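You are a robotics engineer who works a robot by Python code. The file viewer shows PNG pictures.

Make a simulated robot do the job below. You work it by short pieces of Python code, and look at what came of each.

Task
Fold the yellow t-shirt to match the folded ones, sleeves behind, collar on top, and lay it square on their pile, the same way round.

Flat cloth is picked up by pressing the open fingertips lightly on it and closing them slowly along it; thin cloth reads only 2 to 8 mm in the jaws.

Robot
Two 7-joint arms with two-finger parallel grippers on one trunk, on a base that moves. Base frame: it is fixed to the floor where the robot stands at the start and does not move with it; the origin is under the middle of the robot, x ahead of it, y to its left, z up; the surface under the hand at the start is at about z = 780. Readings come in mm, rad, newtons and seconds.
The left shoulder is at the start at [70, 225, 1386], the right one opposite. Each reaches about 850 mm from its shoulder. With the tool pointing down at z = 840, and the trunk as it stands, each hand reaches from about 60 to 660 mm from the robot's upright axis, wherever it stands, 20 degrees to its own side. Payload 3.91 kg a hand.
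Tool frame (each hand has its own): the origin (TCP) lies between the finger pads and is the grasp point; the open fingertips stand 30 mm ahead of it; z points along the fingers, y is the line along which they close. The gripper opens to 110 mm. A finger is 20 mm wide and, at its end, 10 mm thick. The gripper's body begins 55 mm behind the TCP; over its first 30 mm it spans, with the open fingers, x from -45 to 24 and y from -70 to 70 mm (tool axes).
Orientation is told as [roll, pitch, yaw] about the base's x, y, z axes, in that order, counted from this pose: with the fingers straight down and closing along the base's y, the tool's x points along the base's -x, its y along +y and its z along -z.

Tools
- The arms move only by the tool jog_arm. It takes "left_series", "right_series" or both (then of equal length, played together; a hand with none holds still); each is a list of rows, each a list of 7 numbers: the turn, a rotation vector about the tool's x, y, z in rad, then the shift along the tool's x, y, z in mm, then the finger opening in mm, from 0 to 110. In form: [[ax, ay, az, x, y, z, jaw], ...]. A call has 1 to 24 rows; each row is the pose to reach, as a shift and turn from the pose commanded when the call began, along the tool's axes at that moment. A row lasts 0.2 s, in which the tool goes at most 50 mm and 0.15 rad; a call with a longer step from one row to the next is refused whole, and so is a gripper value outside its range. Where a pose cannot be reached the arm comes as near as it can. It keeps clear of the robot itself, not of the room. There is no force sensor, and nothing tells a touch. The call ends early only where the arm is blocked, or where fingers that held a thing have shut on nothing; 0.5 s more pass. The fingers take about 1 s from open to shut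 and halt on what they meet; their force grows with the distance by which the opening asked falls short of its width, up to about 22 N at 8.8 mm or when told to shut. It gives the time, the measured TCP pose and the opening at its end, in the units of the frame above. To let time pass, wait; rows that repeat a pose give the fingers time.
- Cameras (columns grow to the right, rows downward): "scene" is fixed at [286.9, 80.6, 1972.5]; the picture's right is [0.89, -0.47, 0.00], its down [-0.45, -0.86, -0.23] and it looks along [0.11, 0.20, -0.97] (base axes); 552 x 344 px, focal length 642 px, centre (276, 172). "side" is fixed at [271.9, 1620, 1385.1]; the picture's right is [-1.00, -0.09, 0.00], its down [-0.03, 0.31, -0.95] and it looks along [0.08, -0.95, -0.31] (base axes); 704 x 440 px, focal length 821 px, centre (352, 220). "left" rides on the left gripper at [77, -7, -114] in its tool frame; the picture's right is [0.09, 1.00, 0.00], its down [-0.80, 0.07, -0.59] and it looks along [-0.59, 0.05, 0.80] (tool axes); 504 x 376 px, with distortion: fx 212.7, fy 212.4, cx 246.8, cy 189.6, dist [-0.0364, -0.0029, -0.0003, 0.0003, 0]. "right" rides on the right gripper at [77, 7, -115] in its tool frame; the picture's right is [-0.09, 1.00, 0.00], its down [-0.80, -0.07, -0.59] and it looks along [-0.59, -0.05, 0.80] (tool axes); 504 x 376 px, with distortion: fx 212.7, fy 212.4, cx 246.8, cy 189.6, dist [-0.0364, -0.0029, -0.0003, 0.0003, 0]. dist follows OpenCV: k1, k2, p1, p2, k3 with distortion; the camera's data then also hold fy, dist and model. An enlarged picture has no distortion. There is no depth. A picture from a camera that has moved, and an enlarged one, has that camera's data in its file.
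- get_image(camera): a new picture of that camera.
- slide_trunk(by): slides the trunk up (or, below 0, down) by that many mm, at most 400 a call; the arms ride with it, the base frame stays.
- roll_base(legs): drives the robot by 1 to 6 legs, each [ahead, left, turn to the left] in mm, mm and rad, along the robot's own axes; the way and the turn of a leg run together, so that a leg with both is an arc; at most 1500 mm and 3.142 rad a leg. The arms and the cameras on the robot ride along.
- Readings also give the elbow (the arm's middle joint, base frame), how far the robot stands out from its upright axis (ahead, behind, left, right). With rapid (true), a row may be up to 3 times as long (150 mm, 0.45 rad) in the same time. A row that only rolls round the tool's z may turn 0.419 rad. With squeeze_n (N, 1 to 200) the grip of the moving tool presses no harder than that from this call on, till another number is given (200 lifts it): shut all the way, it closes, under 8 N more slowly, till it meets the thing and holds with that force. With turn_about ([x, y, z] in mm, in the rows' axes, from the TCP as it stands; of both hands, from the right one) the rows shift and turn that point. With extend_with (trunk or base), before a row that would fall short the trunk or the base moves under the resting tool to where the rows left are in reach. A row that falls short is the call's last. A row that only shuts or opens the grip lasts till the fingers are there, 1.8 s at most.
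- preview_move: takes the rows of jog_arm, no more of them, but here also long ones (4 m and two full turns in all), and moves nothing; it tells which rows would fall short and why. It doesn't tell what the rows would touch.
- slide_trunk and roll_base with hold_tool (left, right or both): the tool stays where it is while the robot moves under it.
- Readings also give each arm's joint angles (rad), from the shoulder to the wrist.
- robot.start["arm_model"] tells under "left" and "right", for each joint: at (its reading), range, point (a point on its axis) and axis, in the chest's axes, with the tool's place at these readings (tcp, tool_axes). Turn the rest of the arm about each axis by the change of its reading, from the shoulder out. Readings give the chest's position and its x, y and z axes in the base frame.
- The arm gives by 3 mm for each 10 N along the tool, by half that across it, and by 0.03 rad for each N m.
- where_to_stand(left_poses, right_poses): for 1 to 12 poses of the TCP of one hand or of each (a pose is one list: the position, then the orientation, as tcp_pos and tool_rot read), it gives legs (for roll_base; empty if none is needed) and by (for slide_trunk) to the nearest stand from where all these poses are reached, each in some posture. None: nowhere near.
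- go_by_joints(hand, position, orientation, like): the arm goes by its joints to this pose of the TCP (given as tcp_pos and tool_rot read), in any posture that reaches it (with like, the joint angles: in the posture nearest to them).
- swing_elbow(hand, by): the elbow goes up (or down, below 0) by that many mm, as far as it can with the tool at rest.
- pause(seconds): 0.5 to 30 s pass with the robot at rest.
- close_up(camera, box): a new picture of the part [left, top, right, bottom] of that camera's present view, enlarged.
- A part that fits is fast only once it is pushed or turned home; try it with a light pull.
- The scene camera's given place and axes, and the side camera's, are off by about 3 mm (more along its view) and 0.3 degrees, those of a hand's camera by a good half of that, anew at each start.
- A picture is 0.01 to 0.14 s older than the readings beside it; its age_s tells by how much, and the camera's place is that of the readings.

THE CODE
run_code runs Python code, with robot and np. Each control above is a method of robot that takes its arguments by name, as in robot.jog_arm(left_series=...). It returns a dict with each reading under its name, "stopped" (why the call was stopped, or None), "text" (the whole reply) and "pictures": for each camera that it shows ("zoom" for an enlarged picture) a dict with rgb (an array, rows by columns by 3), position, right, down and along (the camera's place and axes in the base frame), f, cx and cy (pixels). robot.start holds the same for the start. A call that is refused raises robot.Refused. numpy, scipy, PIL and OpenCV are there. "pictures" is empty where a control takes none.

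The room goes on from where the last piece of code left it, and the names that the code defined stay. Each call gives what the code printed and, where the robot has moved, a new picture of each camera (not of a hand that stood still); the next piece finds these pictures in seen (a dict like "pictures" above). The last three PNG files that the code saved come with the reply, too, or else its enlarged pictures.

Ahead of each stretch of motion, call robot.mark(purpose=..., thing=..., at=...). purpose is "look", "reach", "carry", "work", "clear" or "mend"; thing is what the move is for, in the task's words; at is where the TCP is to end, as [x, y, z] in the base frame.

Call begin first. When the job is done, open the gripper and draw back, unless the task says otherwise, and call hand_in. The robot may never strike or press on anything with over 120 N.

Request:
begin()

```text
The code runs in /workdir/runs/start0.
time_s: 0.0
left_tcp_pos: [387.5, 476.6, 1017.8]
left_tool_rot: [-0.002, 0.0, 0.0]
left_opening: 110.0
left_joint angles: [1.491, 1.473, -1.819, 1.702, -1.244, -0.052, 1.792]
left_elbow: [118.0, 522.0, 1377.0]
right_tcp_pos: [373.8, 33.1, 1031.8]
right_tool_rot: [-0.002, 0.002, 0.0]
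right_opening: 110.0
right_joint angles: [0.101, -0.084, -0.702, 1.871, 0.005, -2.0, 0.7]
right_elbow: [115.0, -187.0, 1091.0]
trunk travel left (down, up): [-881.0, 59.0]
robot x, y, heading: [0.6, 2.9, 0.001]
stands out: [430.0, 260.0, 580.0, 280.0]
chest position: [3.9, 3.3, 1385.5]
chest axes: [[1.0, 0.0, -0.0028], [0.0, 1.0, -0.0024], [0.0028, 0.0024, 1.0]]
at 0 s; pictures: scene, right, left, side
```

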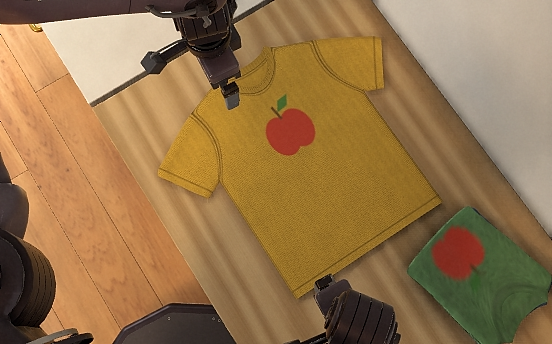

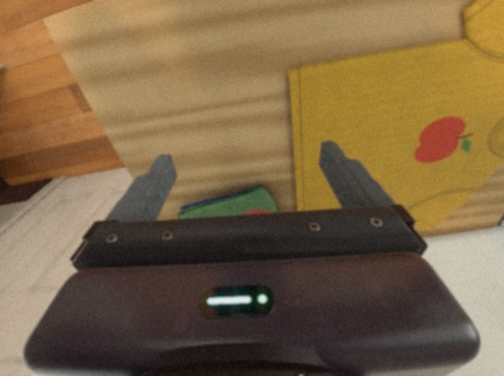

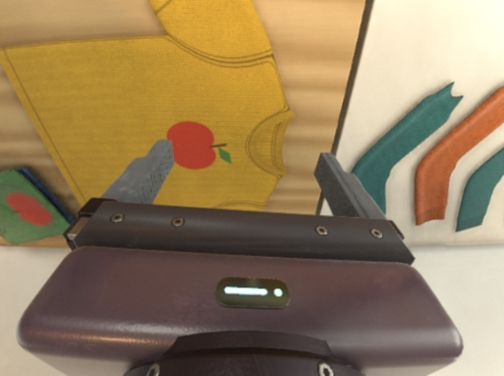

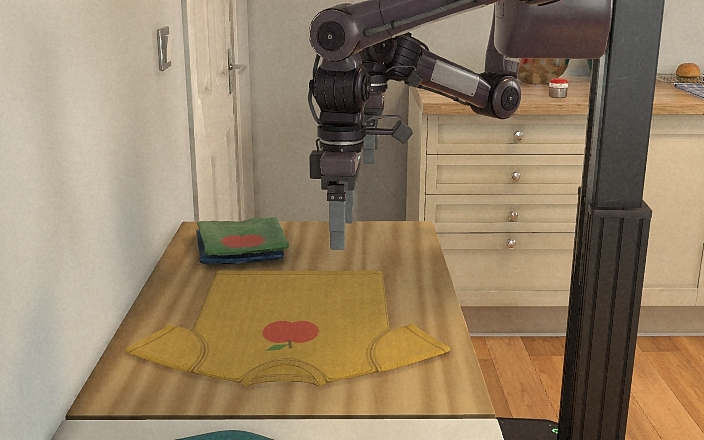

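```python
from PIL import Image
import cv2, json
print(robot.start.keys())
P=robot.start['pictures']
for k,v in P.items():
    print(k,{a:b for a,b in v.items() if a!='rgb'})
print(robot.start['arm_model'])
z1=robot.close_up(camera='scene',box=[392,190,552,344])
z2=robot.close_up(camera='side',box=[180,200,310,281])
z3=robot.close_up(camera='scene',box=[140,10,460,320])
for z in (z1,z2,z3):
    print({a:(b if a!='rgb' else b.shape) for a,b in z['pictures']['zoom'].items()})
```

```text
dict_keys(['stopped', 'text', 'time_s', 'left_tcp_pos', 'left_tool_rot', 'left_opening', 'left_joint angles', 'left_elbow', 'right_tcp_pos', 'right_tool_rot', 'right_opening', 'right_joint angles', 'right_elbow', 'trunk travel left (down, up)', 'robot x, y, heading', 'stands out', 'chest position', 'chest axes', 'pictures', 'arm_model'])
scene {'position': array([ 286.9,   80.6, 1972.5]), 'right': array([ 0.885 , -0.4656,  0.    ]), 'down': array([-0.453 , -0.8611, -0.2311]), 'along': array([ 0.1076,  0.2045, -0.9729]), 'f': 641.9, 'cx': 276.0, 'cy': 172.0, 'age_s': 0.069}
right {'position': array([ 297.2,   39.9, 1146.4]), 'right': array([ 0.0865,  0.9963, -0.0034]), 'down': array([ 0.8029, -0.0677,  0.5922]), 'along': array([ 0.5898, -0.054 , -0.8057]), 'f': 212.7, 'cx': 246.8, 'cy': 189.6, 'fy': 212.4, 'dist': array([-0.0364, -0.0029, -0.0003,  0.0003,  0.    ]), 'model': 'radial', 'age_s': 0.032}
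left {'position': array([ 310.6,  469.6, 1132.5]), 'right': array([-0.0892,  0.996 , -0.0032]), 'down': array([0.8019, 0.0737, 0.5929]), 'along': array([ 0.5909,  0.0504, -0.8052]), 'f': 212.7, 'cx': 246.8, 'cy': 189.6, 'fy': 212.4, 'dist': array([-0.0364, -0.0029, -0.0003,  0.0003,  0.    ]), 'model': 'radial', 'age_s': 0.037}
side {'position': array([ 271.9, 1620. , 1385.1]), 'right': array([-0.9962, -0.0873,  0.    ]), 'down': array([-0.027 ,  0.3079, -0.9511]), 'along': array([ 0.083 , -0.9474, -0.309 ]), 'f': 821.1, 'cx': 352.0, 'cy': 220.0, 'age_s': 0.06}
{'left': {'at': [1.48981, 1.47358, -1.81828, 1.70187, -1.24407, -0.05184, 1.79228], 'range': [[-1.15192, 2.96706], [-0.40143, 2.56563], [-2.56563, 2.56563], [0.03491, 2.51327], [-1.46608, 1.46608], [-2.00713, 2.00713], [-3.00197, 3.00197]], 'point': [[66.1, 151.7, 0.7], [66.1, 221.7, 0.9], [74.8, 311.2, 0.4], [114.0, 518.4, -7.0], [381.2, 474.5, -98.2], [380.7, 470.9, -173.1], [381.0, 471.2, -228.1]], 'axis': [[0.0, -1.0, -0.0024], [0.0781, -0.0024, 0.9969], [-0.0968, -0.9953, 0.0052], [-0.3188, 0.0261, -0.9475], [-0.2191, -0.9746, 0.0469], [-0.9757, 0.2191, -0.0045], [-0.0054, -0.0037, 1.0]], 'slides': [False, False, False, False, False, False, False], 'tcp': [381.8, 471.7, -363.1], 'tool_axes': [[-1.0, -0.0006, -0.0054], [-0.0006, 1.0, 0.0037], [0.0054, 0.0037, -1.0]]}, 'right': {'at': [0.1014, -0.08343, -0.70162, 1.87064, 0.00559, -2.00015, 0.69988], 'range': [[-1.15192, 2.96706], [-0.40143, 2.56563], [-2.56563, 2.56563], [0.03491, 2.51327], [-1.46608, 1.46608], [-2.00713, 2.00713], [-3.00197, 3.00197]], 'point': [[66.1, -158.3, 0.0], [66.1, -228.3, -0.2], [75.4, -220.6, -89.3], [112.3, -189.7, -294.8], [315.3, -16.5, -192.9], [367.3, 27.4, -161.3], [367.5, 27.6, -216.3]], 'axis': [[0.0, -1.0, -0.0024], [-0.9946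, 0.0002, -0.104], [0.1036, 0.0858, -0.9909], [0.6486, -0.7611, 0.0019], [0.3217, 0.2718, -0.907], [0.6448, -0.7644, -0.0004], [0.0038, 0.0037, -1.0]], 'slides': [False, False, False, False, False, False, False], 'tcp': [368.0, 28.1, -351.3], 'tool_axes': [[-1.0, -0.0008, -0.0038], [-0.0008, 1.0, 0.0037], [0.0038, 0.0037, -1.0]]}}
{'position': array([ 286.9,   80.6, 1972.5]), 'right': array([ 0.885 , -0.4656,  0.    ]), 'down': array([-0.453 , -0.8611, -0.2311]), 'along': array([ 0.1076,  0.2045, -0.9729]), 'f': 1433.9, 'cx': -64.5, 'cy': -40.2, 'age_s': 0.069, 'rgb': (344, 552, 3)}
{'position': array([ 271.9, 1620. , 1385.1]), 'right': array([-0.9962, -0.0873,  0.    ]), 'down': array([-0.027 ,  0.3079, -0.9511]), 'along': array([ 0.083 , -0.9474, -0.309 ]), 'f': 4446.3, 'cx': 931.4, 'cy': 109.0, 'age_s': 0.06, 'rgb': (440, 704, 3)}
{'position': array([ 286.9,   80.6, 1972.5]), 'right': array([ 0.885 , -0.4656,  0.    ]), 'down': array([-0.453 , -0.8611, -0.2311]), 'along': array([ 0.1076,  0.2045, -0.9729]), 'f': 712.3, 'cx': 249.4, 'cy': 179.8, 'age_s': 0.069, 'rgb': (344, 552, 3)}
at 0 s; pictures: 002_zoom.png, 003_zoom.png, 004_zoom.png
```

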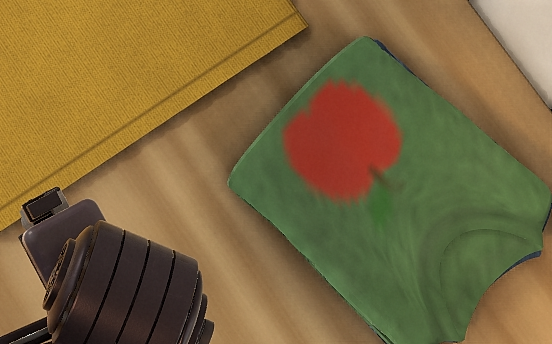

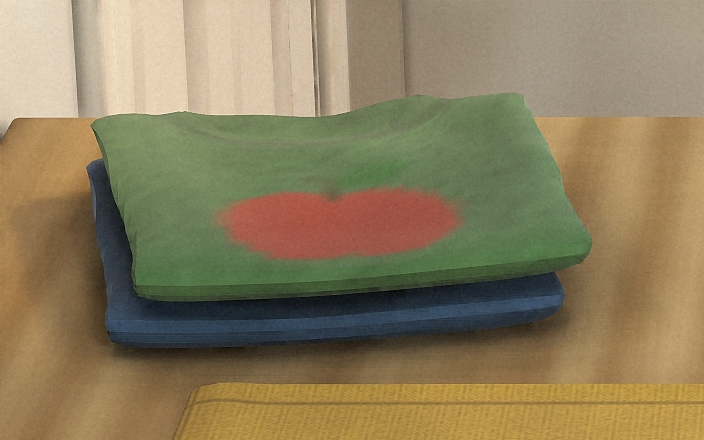

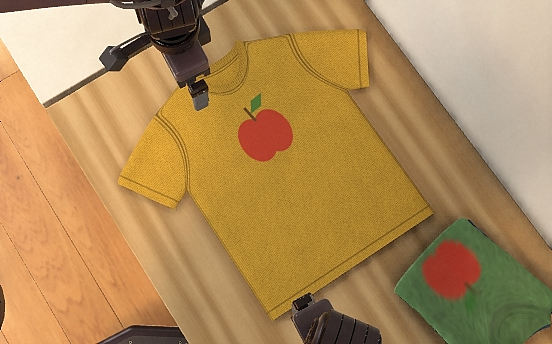

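```python
def proj(c,Pw):
    Pw=np.asarray(Pw,float); d=Pw-np.asarray(c['position'])
    x=d@np.asarray(c['right']); y=d@np.asarray(c['down']); z=d@np.asarray(c['along'])
    x=x/z;y=y/z
    if 'dist' in c and c['dist'] is not None:
        k1,k2,p1,p2,k3=c['dist']; r2=x*x+y*y; s=1+k1*r2+k2*r2**2+k3*r2**3
        x,y=x*s+2*p1*x*y+p2*(r2+2*x*x), y*s+p1*(r2+2*y*y)+2*p2*x*y
    return np.stack([c['f']*x+c['cx'],c.get('fy',c['f'])*y+c['cy']],-1)
def ray(c,u,v):
    x=(u-c['cx'])/c['f']; y=(v-c['cy'])/c.get('fy',c['f'])
    if 'dist' in c and c['dist'] is not None:
        K=np.array([[c['f'],0,c['cx']],[0,c.get('fy',c['f']),c['cy']],[0,0,1]])
        x,y=cv2.undistortPoints(np.array([[[u,v]]],float),K,np.array(c['dist']))[0,0]
    d=x*np.asarray(c['right'])+y*np.asarray(c['down'])+np.asarray(c['along'])
    return np.asarray(c['position'],float),d/np.linalg.norm(d)
def bp(c,u,v,z=780):
    o,d=ray(c,u,v); return o+d*(z-o[2])/d[2]
def tri(*obs):
    A=np.zeros((3,3));b=np.zeros(3);L=[]
    for c,u,v in obs:
        o,d=ray(c,u,v);M=np.eye(3)-np.outer(d,d);A+=M;b+=M@o;L.append((o,M))
    p=np.linalg.solve(A,b);return p,[round(float(np.linalg.norm(M@(p-o))),1) for o,M in L]
def top(c,xr=(100,900),yr=(-450,650),z=780,s=1.0,name='top.png',grid=50,marks=()):
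    # picture: up = +x, left = +y
    xs=np.arange(xr[1],xr[0],-1/s); ys=np.arange(yr[1],yr[0],-1/s)
    Y,X=np.meshgrid(ys,xs); Pw=np.stack([X,Y,np.full_like(X,z)],-1)
    uv=proj(c,Pw).astype(np.float32)
    im=cv2.remap(np.ascontiguousarray(c['rgb']),uv[...,0],uv[...,1],cv2.INTER_CUBIC)
    raw=im.copy()
    if grid:
        ov=im.copy()
        for x in range(int(np.ceil(xr[0]/grid))*grid,int(xr[1]),grid):
            r=int(round((xr[1]-x)*s)); cv2.line(ov,(0,r),(im.shape[1],r),(255,255,255),1)
        for y in range(int(np.ceil(yr[0]/grid))*grid,int(yr[1]),grid):
            q=int(round((yr[1]-y)*s)); cv2.line(ov,(q,0),(q,im.shape[0]),(255,255,255),1)
        im=cv2.addWeighted(im,.75,ov,.25,0)
        for x in range(int(np.ceil(xr[0]/grid))*grid,int(xr[1]),grid):
            cv2.putText(im,str(x),(2,int((xr[1]-x)*s)-2),0,0.4,(0,255,255),1)
        for y in range(int(np.ceil(yr[0]/grid))*grid,int(yr[1]),grid):
            cv2.putText(im,str(y),(int((yr[1]-y)*s)+2,12),0,0.4,(0,255,255),1)
    for m in marks:
        cv2.circle(im,(int(round((yr[1]-m[1])*s)),int(round((xr[1]-m[0])*s))),3,(255,0,255),-1)
    if name: Image.fromarray(im).save(name)
    return raw
top(P['scene'],name='a.png');
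top(P['left'],name='b.png');
top(P['side'],name='c.png');
```

```text
at 0 s; pictures: a.png, b.png, c.png
```

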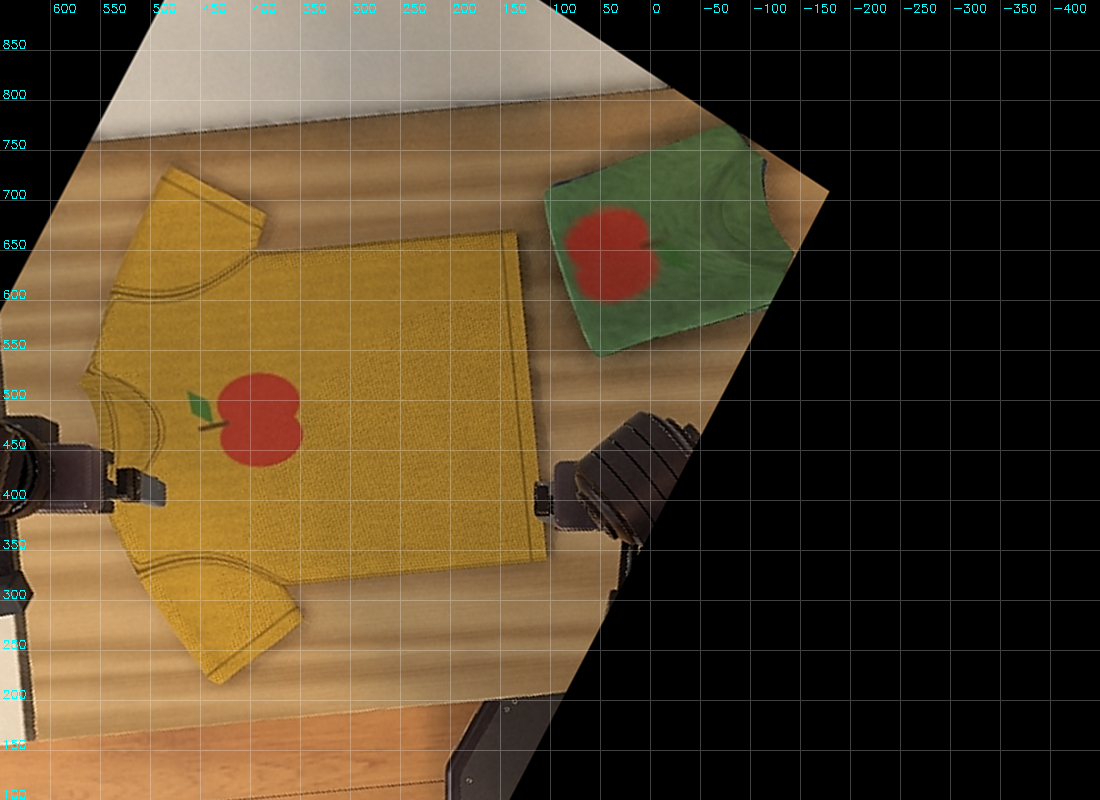

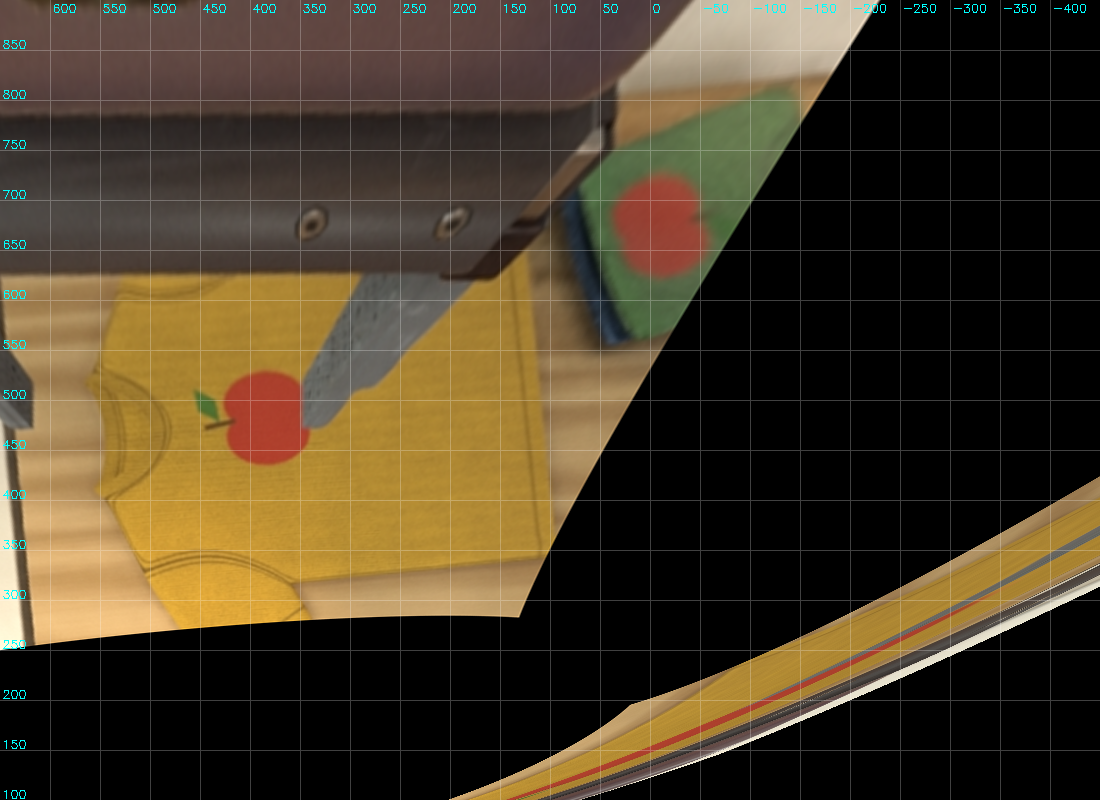

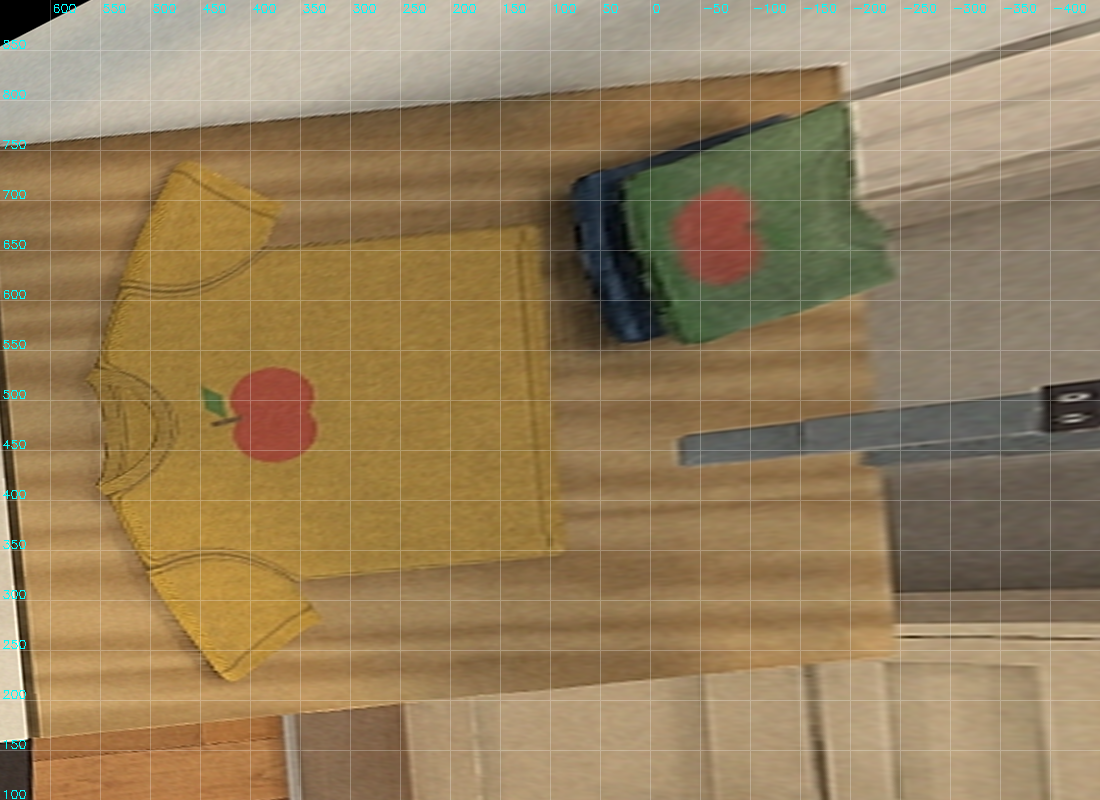

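```python
def redc(c):
    im=c['rgb'].astype(int); m=((im[...,0]>1.9*im[...,1])&(im[...,0]>130)&(im[...,2]>0.55*im[...,1])).astype(np.uint8)
    n,l,s,ce=cv2.connectedComponentsWithStats(m)
    return [(s[i,4],ce[i].round(1)) for i in np.argsort(-s[:,4])[1:4]]
for k in P: print(k,redc(P[k]))
zl=robot.close_up(camera='left',box=[130,20,330,220])['pictures']['zoom']
zr=robot.close_up(camera='right',box=[280,10,504,230])['pictures']['zoom']
zs=robot.close_up(camera='side',box=[110,255,470,400])['pictures']['zoom']
```

```text
scene [(np.int32(1495), array([289.9, 131.5])), (np.int32(980), array([464.6, 250.5])), (np.int32(18), array([443.6, 263.6]))]
right [(np.int32(1453), array([439.2, 139.2]))]
left [(np.int32(1651), array([191.4, 144.8])), (np.int32(708), array([ 29. , 208.8])), (np.int32(1), array([457., 129.]))]
side [(np.int32(928), array([290.1, 331.3])), (np.int32(211), array([241.5, 240.1])), (np.int32(61), array([558.9,  80.6]))]
at 0 s; pictures: 005_zoom.png, 006_zoom.png, 007_zoom.png
```

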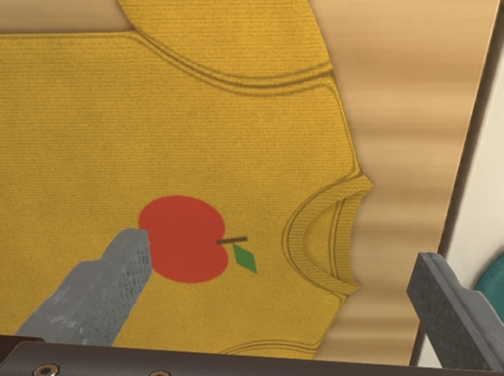

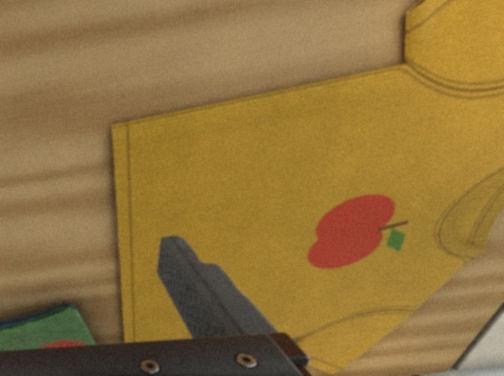

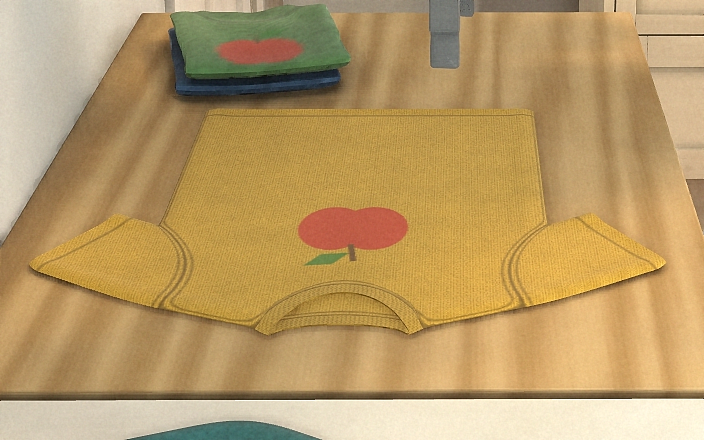

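```python
def leaf(c):
    im=c['rgb'].astype(int); m=((im[...,1]>1.1*im[...,0])&(im[...,1]>1.3*im[...,2])).astype(np.uint8)
    n,l,s,ce=cv2.connectedComponentsWithStats(m)
    return [(int(s[i,4]),ce[i].round(1)) for i in np.argsort(-s[:,4])[1:4]]
z3p=z3['pictures']['zoom']
for c in (zl,zr,zs,z3p): print(leaf(c))
print('stem',tri((zl,246,239),(zr,408,221)), tri((zl,246,239),(zr,408,221),(z3p,244,108),(zs,353,261)))
print('armpit near',tri((zl,131,31),(zr,405,64)))
print('hem near',tri((P['left'],2,49),(zr,111,124)),bp(zr,111,124,784))
z1p=z1['pictures']['zoom']; z2p=z2['pictures']['zoom']
print('green corner near',tri((z1p,228,183),(z2p,592,240)))
print('green corner far',tri((z1p,366,37),(z2p,133,285)))
print('green shoulder far',tri((z1p,551,197),(z2p,92,122)))
print('green apple',tri((P['scene'],459,252),(P['side'],241.5,240.6),(P['left'],29,208.8)))
top(zl,xr=(250,650),yr=(250,620),z=784,s=2,name='a.png');
top(zr,xr=(250,650),yr=(50,620),z=784,s=2,name='b.png');
top(P['scene'],xr=(180,780),yr=(50,620),z=784,s=1.6,name='c.png');
```

```text
[(315, array([244.4, 258.2]))]
[(2455, array([ 45.1, 330.2])), (206, array([395.3, 239.3]))]
[(7981, array([259.6,  40.9])), (218, array([326. , 258.6])), (2, array([181. ,  51.5]))]
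[(9796, array([481.5, 296.1])), (106, array([255.2, 102.9]))]
stem (array([471.90428189, 445.34934017, 781.5554435 ]), [1.0, 1.0]) (array([471.82423365, 446.90321497, 782.68352059]), [1.6, 2.3, 3.3, 1.8])
armpit near (array([317.45028172, 357.44495596, 783.39308164]), [0.0, 0.0])
hem near (array([344.58544565,  99.07146951, 771.37589744]), [1.3, 1.3]) [341.7464013   97.08264972 784.        ]
green corner near (array([537.05012625,  52.63635516, 817.928875  ]), [1.1, 1.1])
green corner far (array([700.09066245, 102.53791779, 812.40587545]), [2.3, 2.3])
green shoulder far (array([762.87981026, -76.76891647, 815.18768634]), [3.5, 3.5])
green apple (array([637.74334189,  38.95781642, 816.48844363]), [0.9, 3.2, 2.7])
at 0 s; pictures: a.png, b.png, c.png
```

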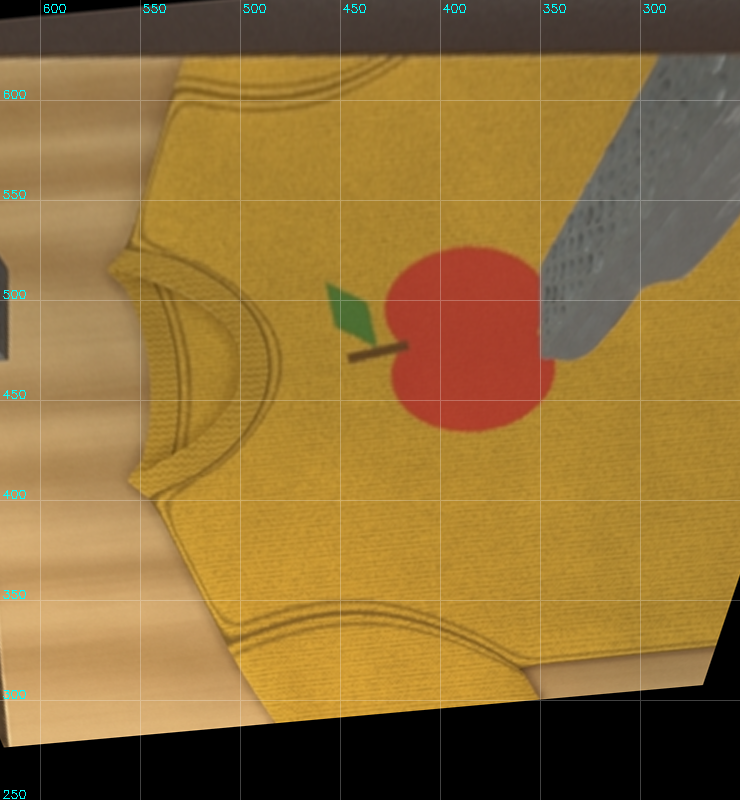

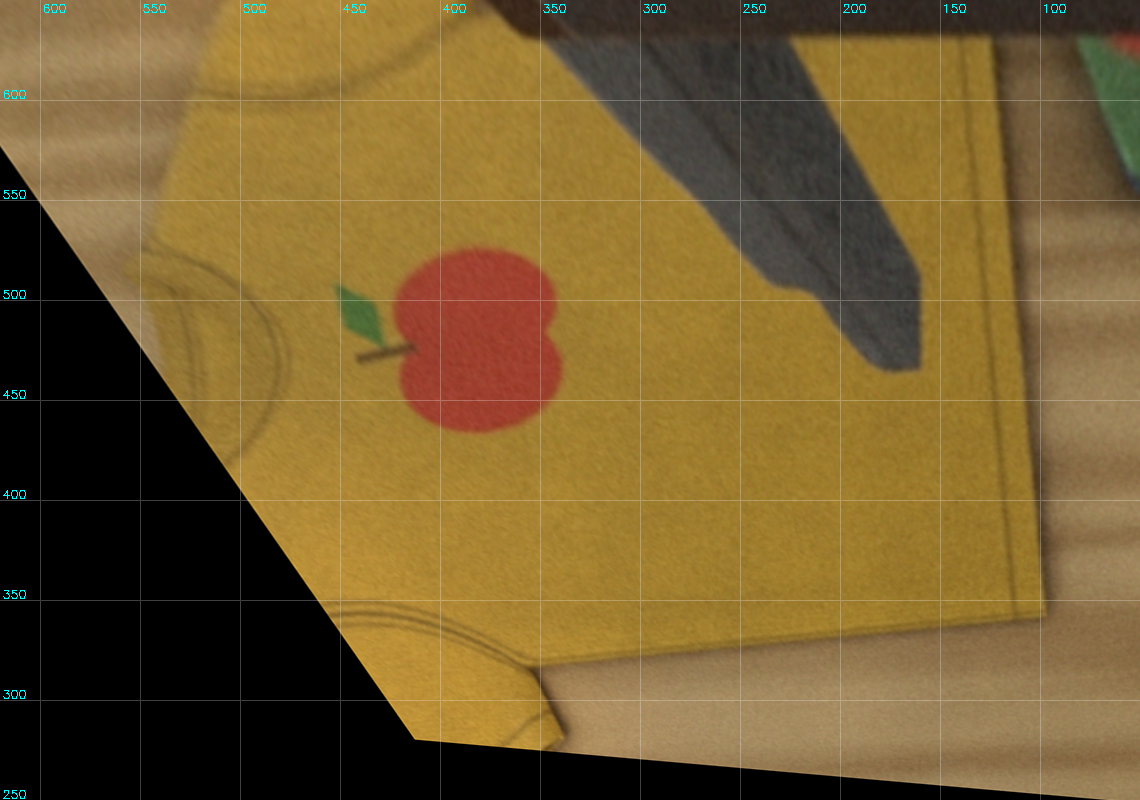

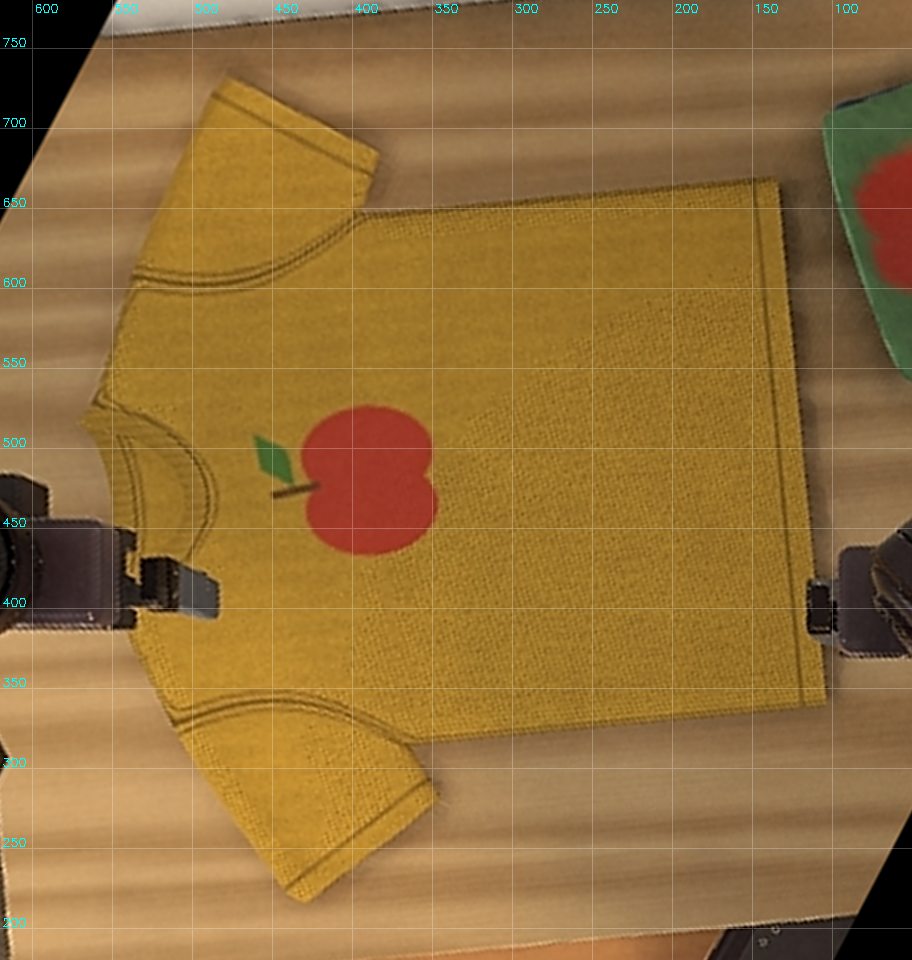

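```python
from scipy.spatial.transform import Rotation as Ro
from scipy.optimize import least_squares
R0=np.diag([-1.,1,-1])
def rpy2R(r): return Ro.from_euler('xyz',r).as_matrix()@R0
def R2rpy(R): return Ro.from_matrix(R@R0.T).as_euler('xyz')
AM=robot.start['arm_model']
def fk(h,q):
    m=AM[h]; R=np.eye(3); t=np.zeros(3); pts=[]
    for i in range(7):
        a=np.array(m['axis'][i]);a=a/np.linalg.norm(a);p=np.array(m['point'][i])
        pts.append(R@p+t)
        Ri=Ro.from_rotvec(a*(q[i]-m['at'][i])).as_matrix()
        t=R@(p-Ri@p)+t; R=R@Ri
    return R@np.array(m['tcp'])+t, R@np.array(m['tool_axes']).T, np.array(pts)
def ik(h,p,R,chest,q0=None,head=0):
    m=AM[h]; rg=np.array(m['range']); q0=np.array(m['at'] if q0 is None else q0)
    Rh=Ro.from_euler('z',head).as_matrix()
    pc=Rh.T@(np.array(p)-chest); Rc=Rh.T@R
    def f(q):
        a,b,_=fk(h,q); return np.r_[a-pc,200*Ro.from_matrix(b@Rc.T).as_rotvec(),0.5*(q-q0)]
    s=least_squares(f,np.clip(q0,rg[:,0]+.051,rg[:,1]-.051),bounds=(rg[:,0]+.05,rg[:,1]-.05),max_nfev=60)
    return s.x,np.linalg.norm(s.fun[:6])
def Rt(yaw,tilt=0,tdir=0):
    # yaw in deg; fingers lean by tilt deg toward the horizontal direction tdir (deg)
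    d=np.radians(tdir); ax=np.cross([0,0,-1],[np.cos(d),np.sin(d),0])
    return Ro.from_rotvec(ax*np.radians(tilt)).as_matrix()@rpy2R([0,0,np.radians(yaw)])
def pose(p,R): return [float(x) for x in p]+[float(x) for x in R2rpy(R)]
O=np.array([504.5,114.]);U=np.array([.9958,.0915]);V=np.array([-.0915,.9958])
def S(u,v,z): return np.r_[O+u*U+v*V,z]
Ls=[(S(87,408,809),Rt(-85)),(S(150,408,1180),Rt(-85,25,5)),(S(-200,408,810),Rt(-85,35,5)),(S(110,330,809),Rt(-85))]
Rs=[(S(87,15,809),Rt(95)),(S(150,15,1180),Rt(95,25,5)),(S(-200,15,810),Rt(95,35,5)),(S(20,15,809),Rt(95))]
print(robot.where_to_stand(left_poses=[pose(*a) for a in Ls],right_poses=[pose(*a) for a in Rs])['text'])
for ch in ([4,3,1385],[4,200,1385],[80,200,1385],[80,260,1385],[80,260,1300]):
    print(ch)
    for h,L in (('left',Ls),('right',Rs)):
        q=None
        for p,R in L:
            q,e=ik(h,p,R,np.array(ch),q); print('  ',h,q.round(2),round(e,1),(fk(h,q)[2][3]+ch).round())
```

```text
legs: [[150.0, 150.0, 0.0]]
by: -100.0
[4, 3, 1385]
   left [ 0.95  0.46 -2.52  0.11 -0.34  0.78  0.67] 26.2 [ 285.  348. 1215.]
   left [ 1.76  1.1  -1.78  1.05 -1.15  0.07  0.07] 0.0 [ 222.  483. 1413.]
   left [ 0.69  1.33 -2.27  1.49  0.59 -0.22  0.14] 0.0 [ 115.  513. 1313.]
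   left [ 1.    0.34 -2.52  0.13 -0.44  0.75  0.7 ] 22.3 [ 302.  315. 1218.]
   right [ 0.75 -0.35 -0.65  0.33 -0.31 -0.89 -0.67] 70.4 [ 272. -110. 1194.]
   right [ 1.31 -0.35 -0.68  0.57 -1.1  -1.18  0.14] 8.9 [ 342. -110. 1328.]
   right [ 0.74 -0.05 -2.06  1.31 -0.36 -1.23  0.77] 0.0 [ 265. -191. 1158.]
   right [ 0.68 -0.35 -0.71  0.4  -0.37 -0.99 -0.56] 34.9 [ 257. -109. 1180.]
[4, 200, 1385]
   left [ 1.15  0.36 -2.25  0.57 -0.73  0.38  0.61] 0.0 [ 326.  514. 1258.]
   left [ 1.86  0.96 -1.87  1.51 -1.16 -0.09  0.64] 0.0 [ 252.  656. 1434.]
   left [ 0.83  1.01 -2.48  1.79  0.76 -0.76  0.03] 0.0 [ 185.  669. 1260.]
   left [ 1.12  0.11 -2.52  0.36 -0.63  0.59  0.88] 0.0 [ 333.  442. 1242.]
   right [ 0.86 -0.23 -0.2   0.12 -0.   -0.99 -1.35] 5.3 [ 304.   46. 1210.]
   right [ 0.72 -0.13 -0.31  1.41 -0.01 -1.72 -1.31] 0.0 [ 281.   18. 1176.]
   right [-0.03  0.59 -1.33  1.7   0.71 -0.8  -0.88] 0.0 [  69. -179. 1125.]
   right [ 0.39 -0.13 -0.31  0.87 -0.01 -1.29 -1.31] 0.0 [ 202.   17. 1119.]
[80, 200, 1385]
   left [ 1.22  0.65 -2.19  1.09 -0.7   0.09  0.67] 0.0 [ 376.  590. 1290.]
   left [ 1.9   1.18 -1.86  1.85 -1.23 -0.17  0.73] 0.0 [ 273.  691. 1425.]
   left [ 0.54  1.03 -2.39  1.79  1.04 -0.71 -0.2 ] 0.0 [ 219.  672. 1236.]
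   left [ 1.01  0.52 -1.71  0.91 -0.95 -0.14  0.48] 0.0 [ 374.  553. 1241.]
   right [ 0.51  0.   -0.52  0.79 -0.68 -1.17 -0.56] 0.0 [ 310.  -18. 1133.]
   right [ 0.52 -0.25 -0.15  1.7  -0.66 -1.89 -0.84] 0.0 [ 309.   48. 1144.]
   right [ 0.47  0.54 -2.2   1.72  1.06 -1.05 -0.5 ] 0.0 [ 257. -169. 1143.]
   right [ 0.12 -0.06 -0.39  1.23  0.06 -1.37 -1.32] 0.0 [ 2.00e+02 -1.00e+00  1.09e+03]
[80, 260, 1385]
   left [ 1.21  0.57 -2.16  1.14 -0.74  0.02  0.76] 0.0 [ 388.  629. 1284.]
   left [ 1.9   1.04 -1.86  1.89 -1.25 -0.19  0.92] 0.0 [ 308.  730. 1436.]
   left [ 0.54  0.85 -2.43  1.79  1.16 -0.88 -0.27] 0.0 [ 241.  699. 1201.]
   left [ 0.75  0.39 -1.09  0.86 -1.08 -0.59  0.21] 0.0 [ 346.  581. 1185.]
   right [ 0.47  0.11 -0.44  0.88 -0.79 -1.16 -0.55] 0.0 [ 299.    9. 1127.]
   right [ 0.49 -0.26  0.02  1.77 -0.72 -1.91 -0.97] 0.0 [ 302.  108. 1139.]
   right [-0.68  0.5  -0.7   1.84  0.57 -0.45 -1.26] 0.0 [ -11. -100. 1165.]
   right [ 0.06 -0.05 -0.25  1.31  0.17 -1.38 -1.57] 0.0 [ 183.   51. 1087.]
[80, 260, 1300]
   left [ 1.36  0.74 -2.05  1.41 -0.94 -0.06  0.78] 0.0 [ 373.  670. 1244.]
   left [ 2.08  1.   -1.81  1.86 -1.42 -0.03  0.93] 0.0 [ 304.  724. 1384.]
   left [ 0.97  0.54 -2.52  2.11 -1.42 -1.7   2.29] 14.7 [ 354.  627. 1139.]
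   left [ 1.36  0.5  -2.04  1.27 -0.97 -0.02  0.89] 0.0 [ 409.  611. 1235.]
   right [ 0.36 -0.01 -0.12  1.19 -0.96 -1.54 -0.58] 0.0 [ 271.   39. 1027.]
   right [ 0.62 -0.08 -0.23  1.84 -0.   -1.96 -1.41] 19.1 [ 336.   61. 1069.]
   right [-0.4   0.84 -1.17  2.13  0.95 -0.71 -1.19] 0.0 [  70. -179. 1099.]
   right [ 0.06  0.01 -0.37  1.56  0.52 -1.62 -1.8 ] 0.0 [ 183.   37. 1001.]
at 0 s; pictures: scene, side
```

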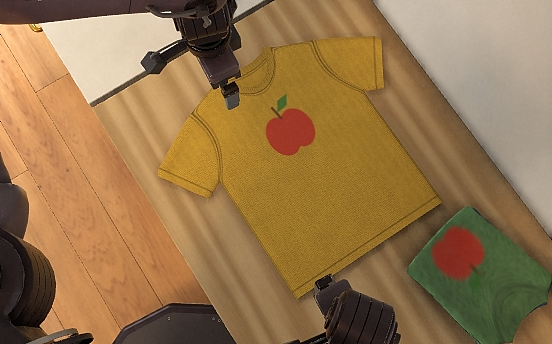

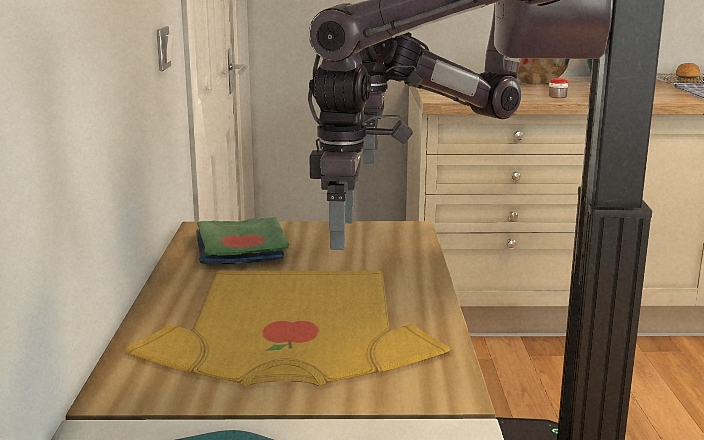

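```python
CMD={}; JAW={'left':110.,'right':110.}
def sync(r,hands=('left','right')):
    for h in hands: CMD[h]=(np.array(r[h+'_tcp_pos'],float),rpy2R(r[h+'_tool_rot']))
def show(r):
    global LAST; LAST=r
    print('t',r['time_s'],'stopped',r['stopped'])
    for h in ('left','right'):
        p=np.array(r[h+'_tcp_pos']); 
        e=Ro.from_matrix(rpy2R(r[h+'_tool_rot'])@CMD[h][1].T).as_rotvec()
        print(' ',h,p,'err',(p-CMD[h][0]).round(1),e.round(3),'jaw',r[h+'_opening'],'q',np.round(r[h+'_joint angles'],2),'elbow',r[h+'_elbow'])
def rows(h,W):
    p0,Rr=CMD[h]
    return [[float(x) for x in np.r_[Ro.from_matrix(Rr.T@R).as_rotvec(),Rr.T@(np.array(p)-p0),j]] for p,R,j in W]
def go(left=None,right=None,preview=False,**kw):
    W={h:w for h,w in (('left',left),('right',right)) if w is not None}
    n=len(next(iter(W.values())))
    if preview:
        idx=np.unique(np.linspace(0,n-1,min(n,24)).round().astype(int))
        r=robot.preview_move(**{h+'_series':rows(h,[w[i] for i in idx]) for h,w in W.items()}); print(r['text']); return r
    for i in range(0,n,24):
        r=robot.jog_arm(**{h+'_series':rows(h,w[i:i+24]) for h,w in W.items()},**kw)
        for h,w in W.items():
            p,R,j=w[i:i+24][-1]; CMD[h]=(np.array(p,float),R); JAW[h]=j
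        if r['stopped']:
            print(r['text']); break
    show(r); return r
def slerp(Ra,Rb,t): return Ro.from_rotvec(Ro.from_matrix(Rb@Ra.T).as_rotvec()*t).as_matrix()@Ra
def line(a,b,n,ease=False):
    out=[]
    for i in range(1,n+1):
        t=i/n
        if ease: t=0.5*t+0.5*(3*t*t-2*t**3)
        out.append(((1-t)*np.array(a[0],float)+t*np.array(b[0],float),slerp(a[1],b[1],t),(1-t)*a[2]+t*b[2]))
    return out
def cur(h): return (CMD[h][0].copy(),CMD[h][1].copy(),JAW[h])
robot.mark(purpose='reach',thing='yellow t-shirt',at=[554,528,809])
r=robot.roll_base(legs=[[80,210,0]])
print(r['text']); sync(r); show(r)
```

```text
time_s: 2.5
left_tcp_pos: [467.5, 687.5, 1017.4]
left_tool_rot: [-0.002, 0.002, 0.0]
left_opening: 110.0
left_joint angles: [1.489, 1.475, -1.817, 1.703, -1.244, -0.051, 1.792]
left_elbow: [198.0, 732.0, 1377.0]
right_tcp_pos: [453.9, 244.1, 1031.8]
right_tool_rot: [-0.002, 0.003, 0.0]
right_opening: 110.0
right_joint angles: [0.101, -0.084, -0.702, 1.871, 0.005, -2.002, 0.7]
right_elbow: [195.0, 23.0, 1091.0]
trunk travel left (down, up): [-881.0, 59.0]
robot x, y, heading: [81.3, 212.7, -0.006]
stands out: [430.0, 260.0, 580.0, 280.0]
chest position: [84.4, 214.7, 1385.5]
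chest axes: [[1.0, 0.0, -0.0031], [0.0, 1.0, -0.003], [0.0031, 0.003, 1.0]]
t 2.5 stopped None
  left [ 467.5  687.5 1017.4] err [0. 0. 0.] [0. 0. 0.] jaw 110.0 q [ 1.49  1.48 -1.82  1.7  -1.24 -0.05  1.79] elbow [198.0, 732.0, 1377.0]
  right [ 453.9  244.1 1031.8] err [0. 0. 0.] [0. 0. 0.] jaw 110.0 q [ 0.1  -0.08 -0.7   1.87  0.   -2.    0.7 ] elbow [195.0, 23.0, 1091.0]
at 2 s; pictures: scene, right, left, side
```

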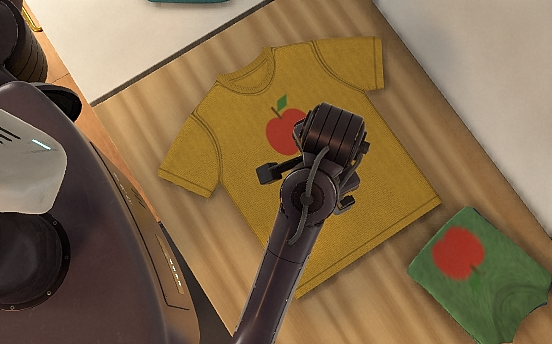

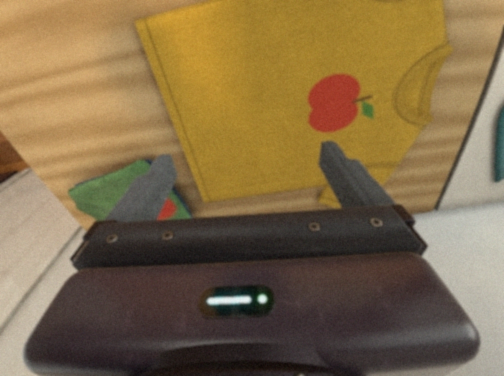

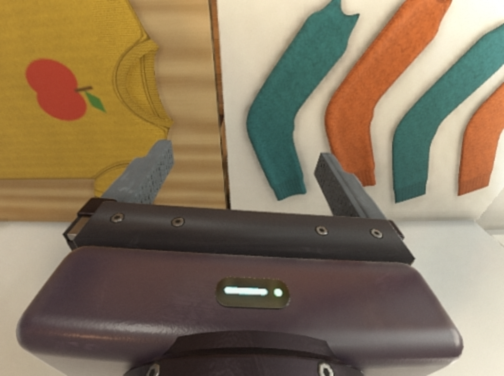

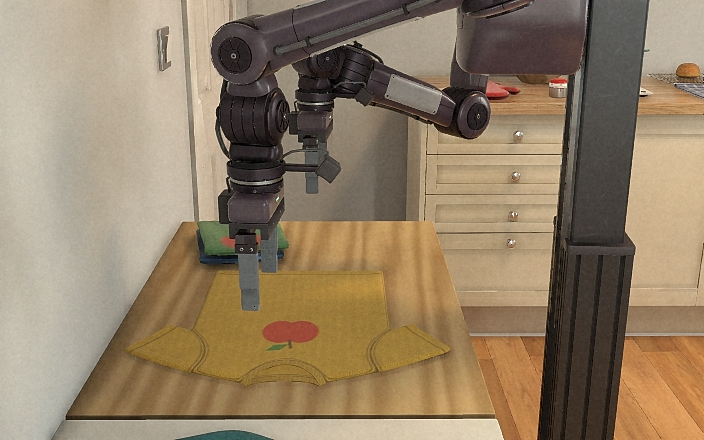

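```python
P1=dict(seen)
gl=S(87,408,809); gr=S(87,16,809)
top(seen['right'],xr=(300,820),yr=(-200,620),z=783,s=1.3,name='a.png',marks=[gl,gr]);
top(seen['left'],xr=(380,780),yr=(300,620),z=783,s=2,name='b.png',marks=[gl,gr]);
YL,YR=-84.75,95.25
def both(u,z,tilt,j,vl=408,vr=16):
    return (S(u,vl,z),Rt(YL,tilt,5.25),j),(S(u,vr,z),Rt(YR,tilt,5.25),j)
keys=[both(87,850,0,50),both(87,809,0,50),both(70,900,0,0),both(70,1050,10,0),both(120,1180,25,0),both(150,1150,25,0),both(50,1000,25,0),both(-100,870,30,0),both(-200,810,35,0)]
go(left=line(cur('left'),keys[0][0],4)+[k[0] for k in keys[1:]],right=line(cur('right'),keys[0][1],4)+[k[1] for k in keys[1:]],preview=True);
```

```text
right hand would fall short: row 1, 2, 3, 4, 5, 6, 7, 8, 9, 10, 11, 12 (row 1: the arm would meet the robot's body; short by 40.0 mm and 0.262 rad; another posture of the arm reaches the last pose; with extend_with the robot looks for a place from which the rows are in reach)
at 2 s; pictures: scene, side, a.png, b.png
```

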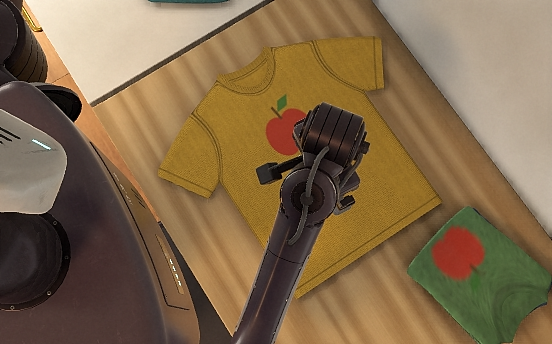

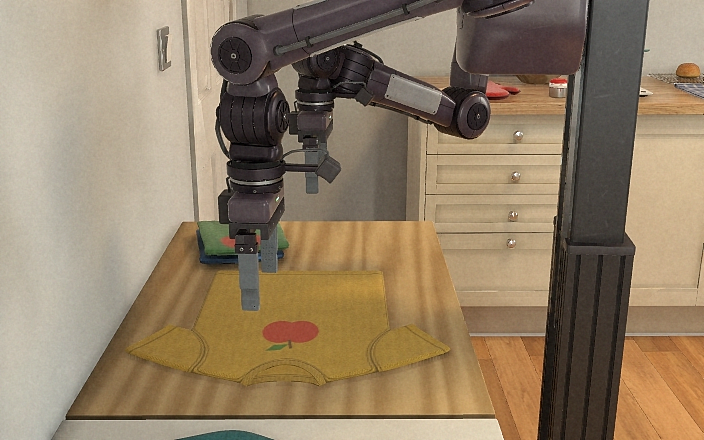

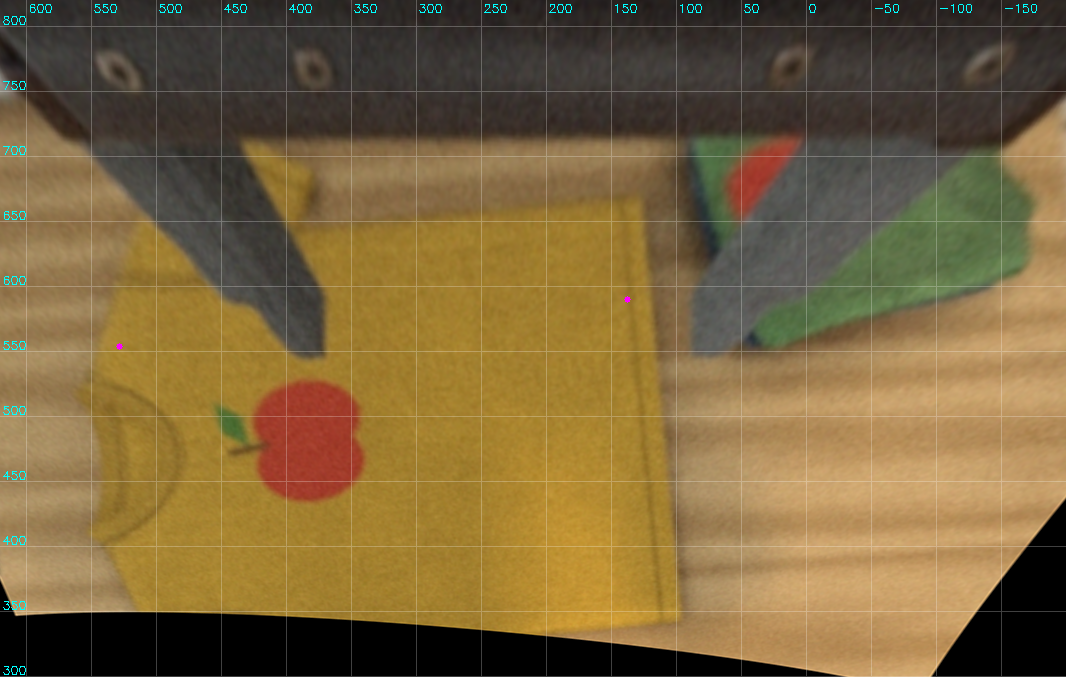

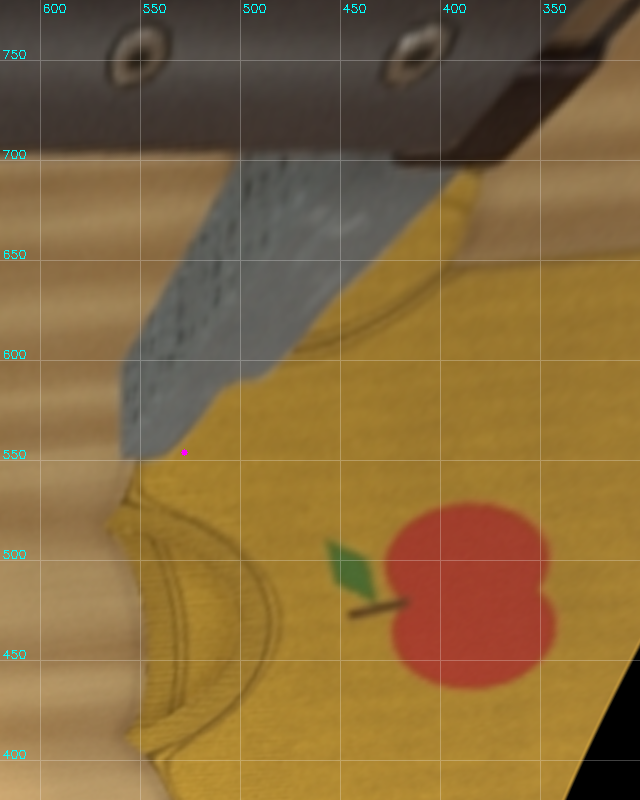

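```python
import io,contextlib
for YR in (95.25,-84.75):
  for delay in (0,1):
    keys=[both(87,850,0,50),both(87,809,0,50),both(70,900,0,0),both(70,1050,10,0),both(120,1180,25,0),both(150,1150,25,0),both(50,1000,25,0),both(-100,870,30,0),both(-200,810,35,0)]
    a=cur('right'); b=keys[0][1]
    if delay:
        mid=(0.4*a[0]+0.6*b[0],a[1],80); pre=line(a,mid,2)+line(mid,b,2)
    else: pre=line(a,b,4)
    print(YR,delay)
    go(right=pre+[k[1] for k in keys[1:]],preview=True);
```

```text
95.25 0
right hand would fall short: row 1, 2, 3, 4, 5, 6, 7, 8, 9, 10, 11, 12 (row 1: the arm would meet the robot's body; short by 40.0 mm and 0.262 rad; another posture of the arm reaches the last pose; with extend_with the robot looks for a place from which the rows are in reach)
95.25 1
every row is in reach
-84.75 0
every row is in reach
-84.75 1
every row is in reach
at 2 s; pictures: scene, side
```

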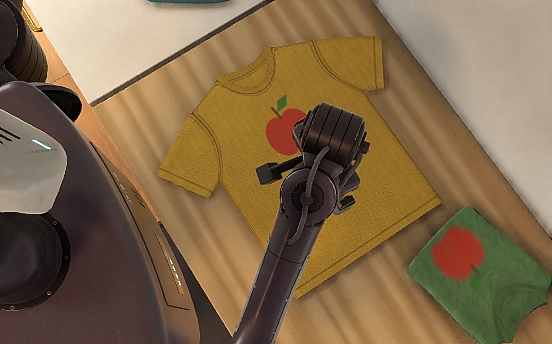

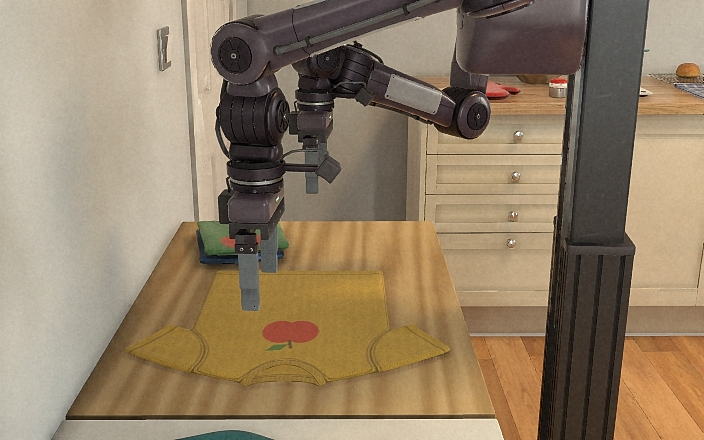

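```python
YR=95.25
def sm(t): t=np.clip(t,0,1); return 0.5*t+0.5*(3*t*t-2*t**3)
def path(a,b,n,tp=(0,1),tr=(0,1),tz=None,tj=(0,1),arc=0):
    out=[]
    for i in range(1,n+1):
        t=i/n; f=lambda w: sm((t-w[0])/(w[1]-w[0]))
        p=(1-f(tp))*np.array(a[0],float)+f(tp)*np.array(b[0],float)
        if tz: p[2]=(1-f(tz))*a[0][2]+f(tz)*b[0][2]
        p[2]+=arc*np.sin(np.pi*t)
        out.append((p,slerp(a[1],b[1],f(tr)),(1-f(tj))*a[2]+f(tj)*b[2]))
    return out
hl,hr=both(87,828,0,50,vl=410,vr=15)
L=path(cur('left'),hl,20,tp=(0,.85),tz=(0,1),tr=(0,.85))
Rr=path(cur('right'),hr,20,tp=(0,.6),tz=(0,.8),tr=(.27,1))
r=go(left=L,right=Rr,preview=True)
if 'every row' in r['text']:
    robot.mark(purpose='reach',thing='yellow t-shirt (far fold line, shoulder and hem)',at=[float(x) for x in S(87,410,809)])
    go(left=L,right=Rr)
```

```text
every row is in reach
t 8.0 stopped None
  left [553.1 529.1 829.3] err [-0.5 -1.1  1.3] [ 0.002 -0.003  0.001] jaw 49.1 q [ 1.21  0.74 -2.04  1.23 -0.81 -0.04  0.63] elbow [365.0, 625.0, 1294.0]
  right [590.1 136.9 828.3] err [0.3 0.  0.3] [-0.002  0.003  0.005] jaw 49.1 q [ 0.44  0.03 -0.43  0.96 -0.75 -1.28 -0.56] elbow [294.0, -15.0, 1121.0]
at 8 s; pictures: scene, right, left, side
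```

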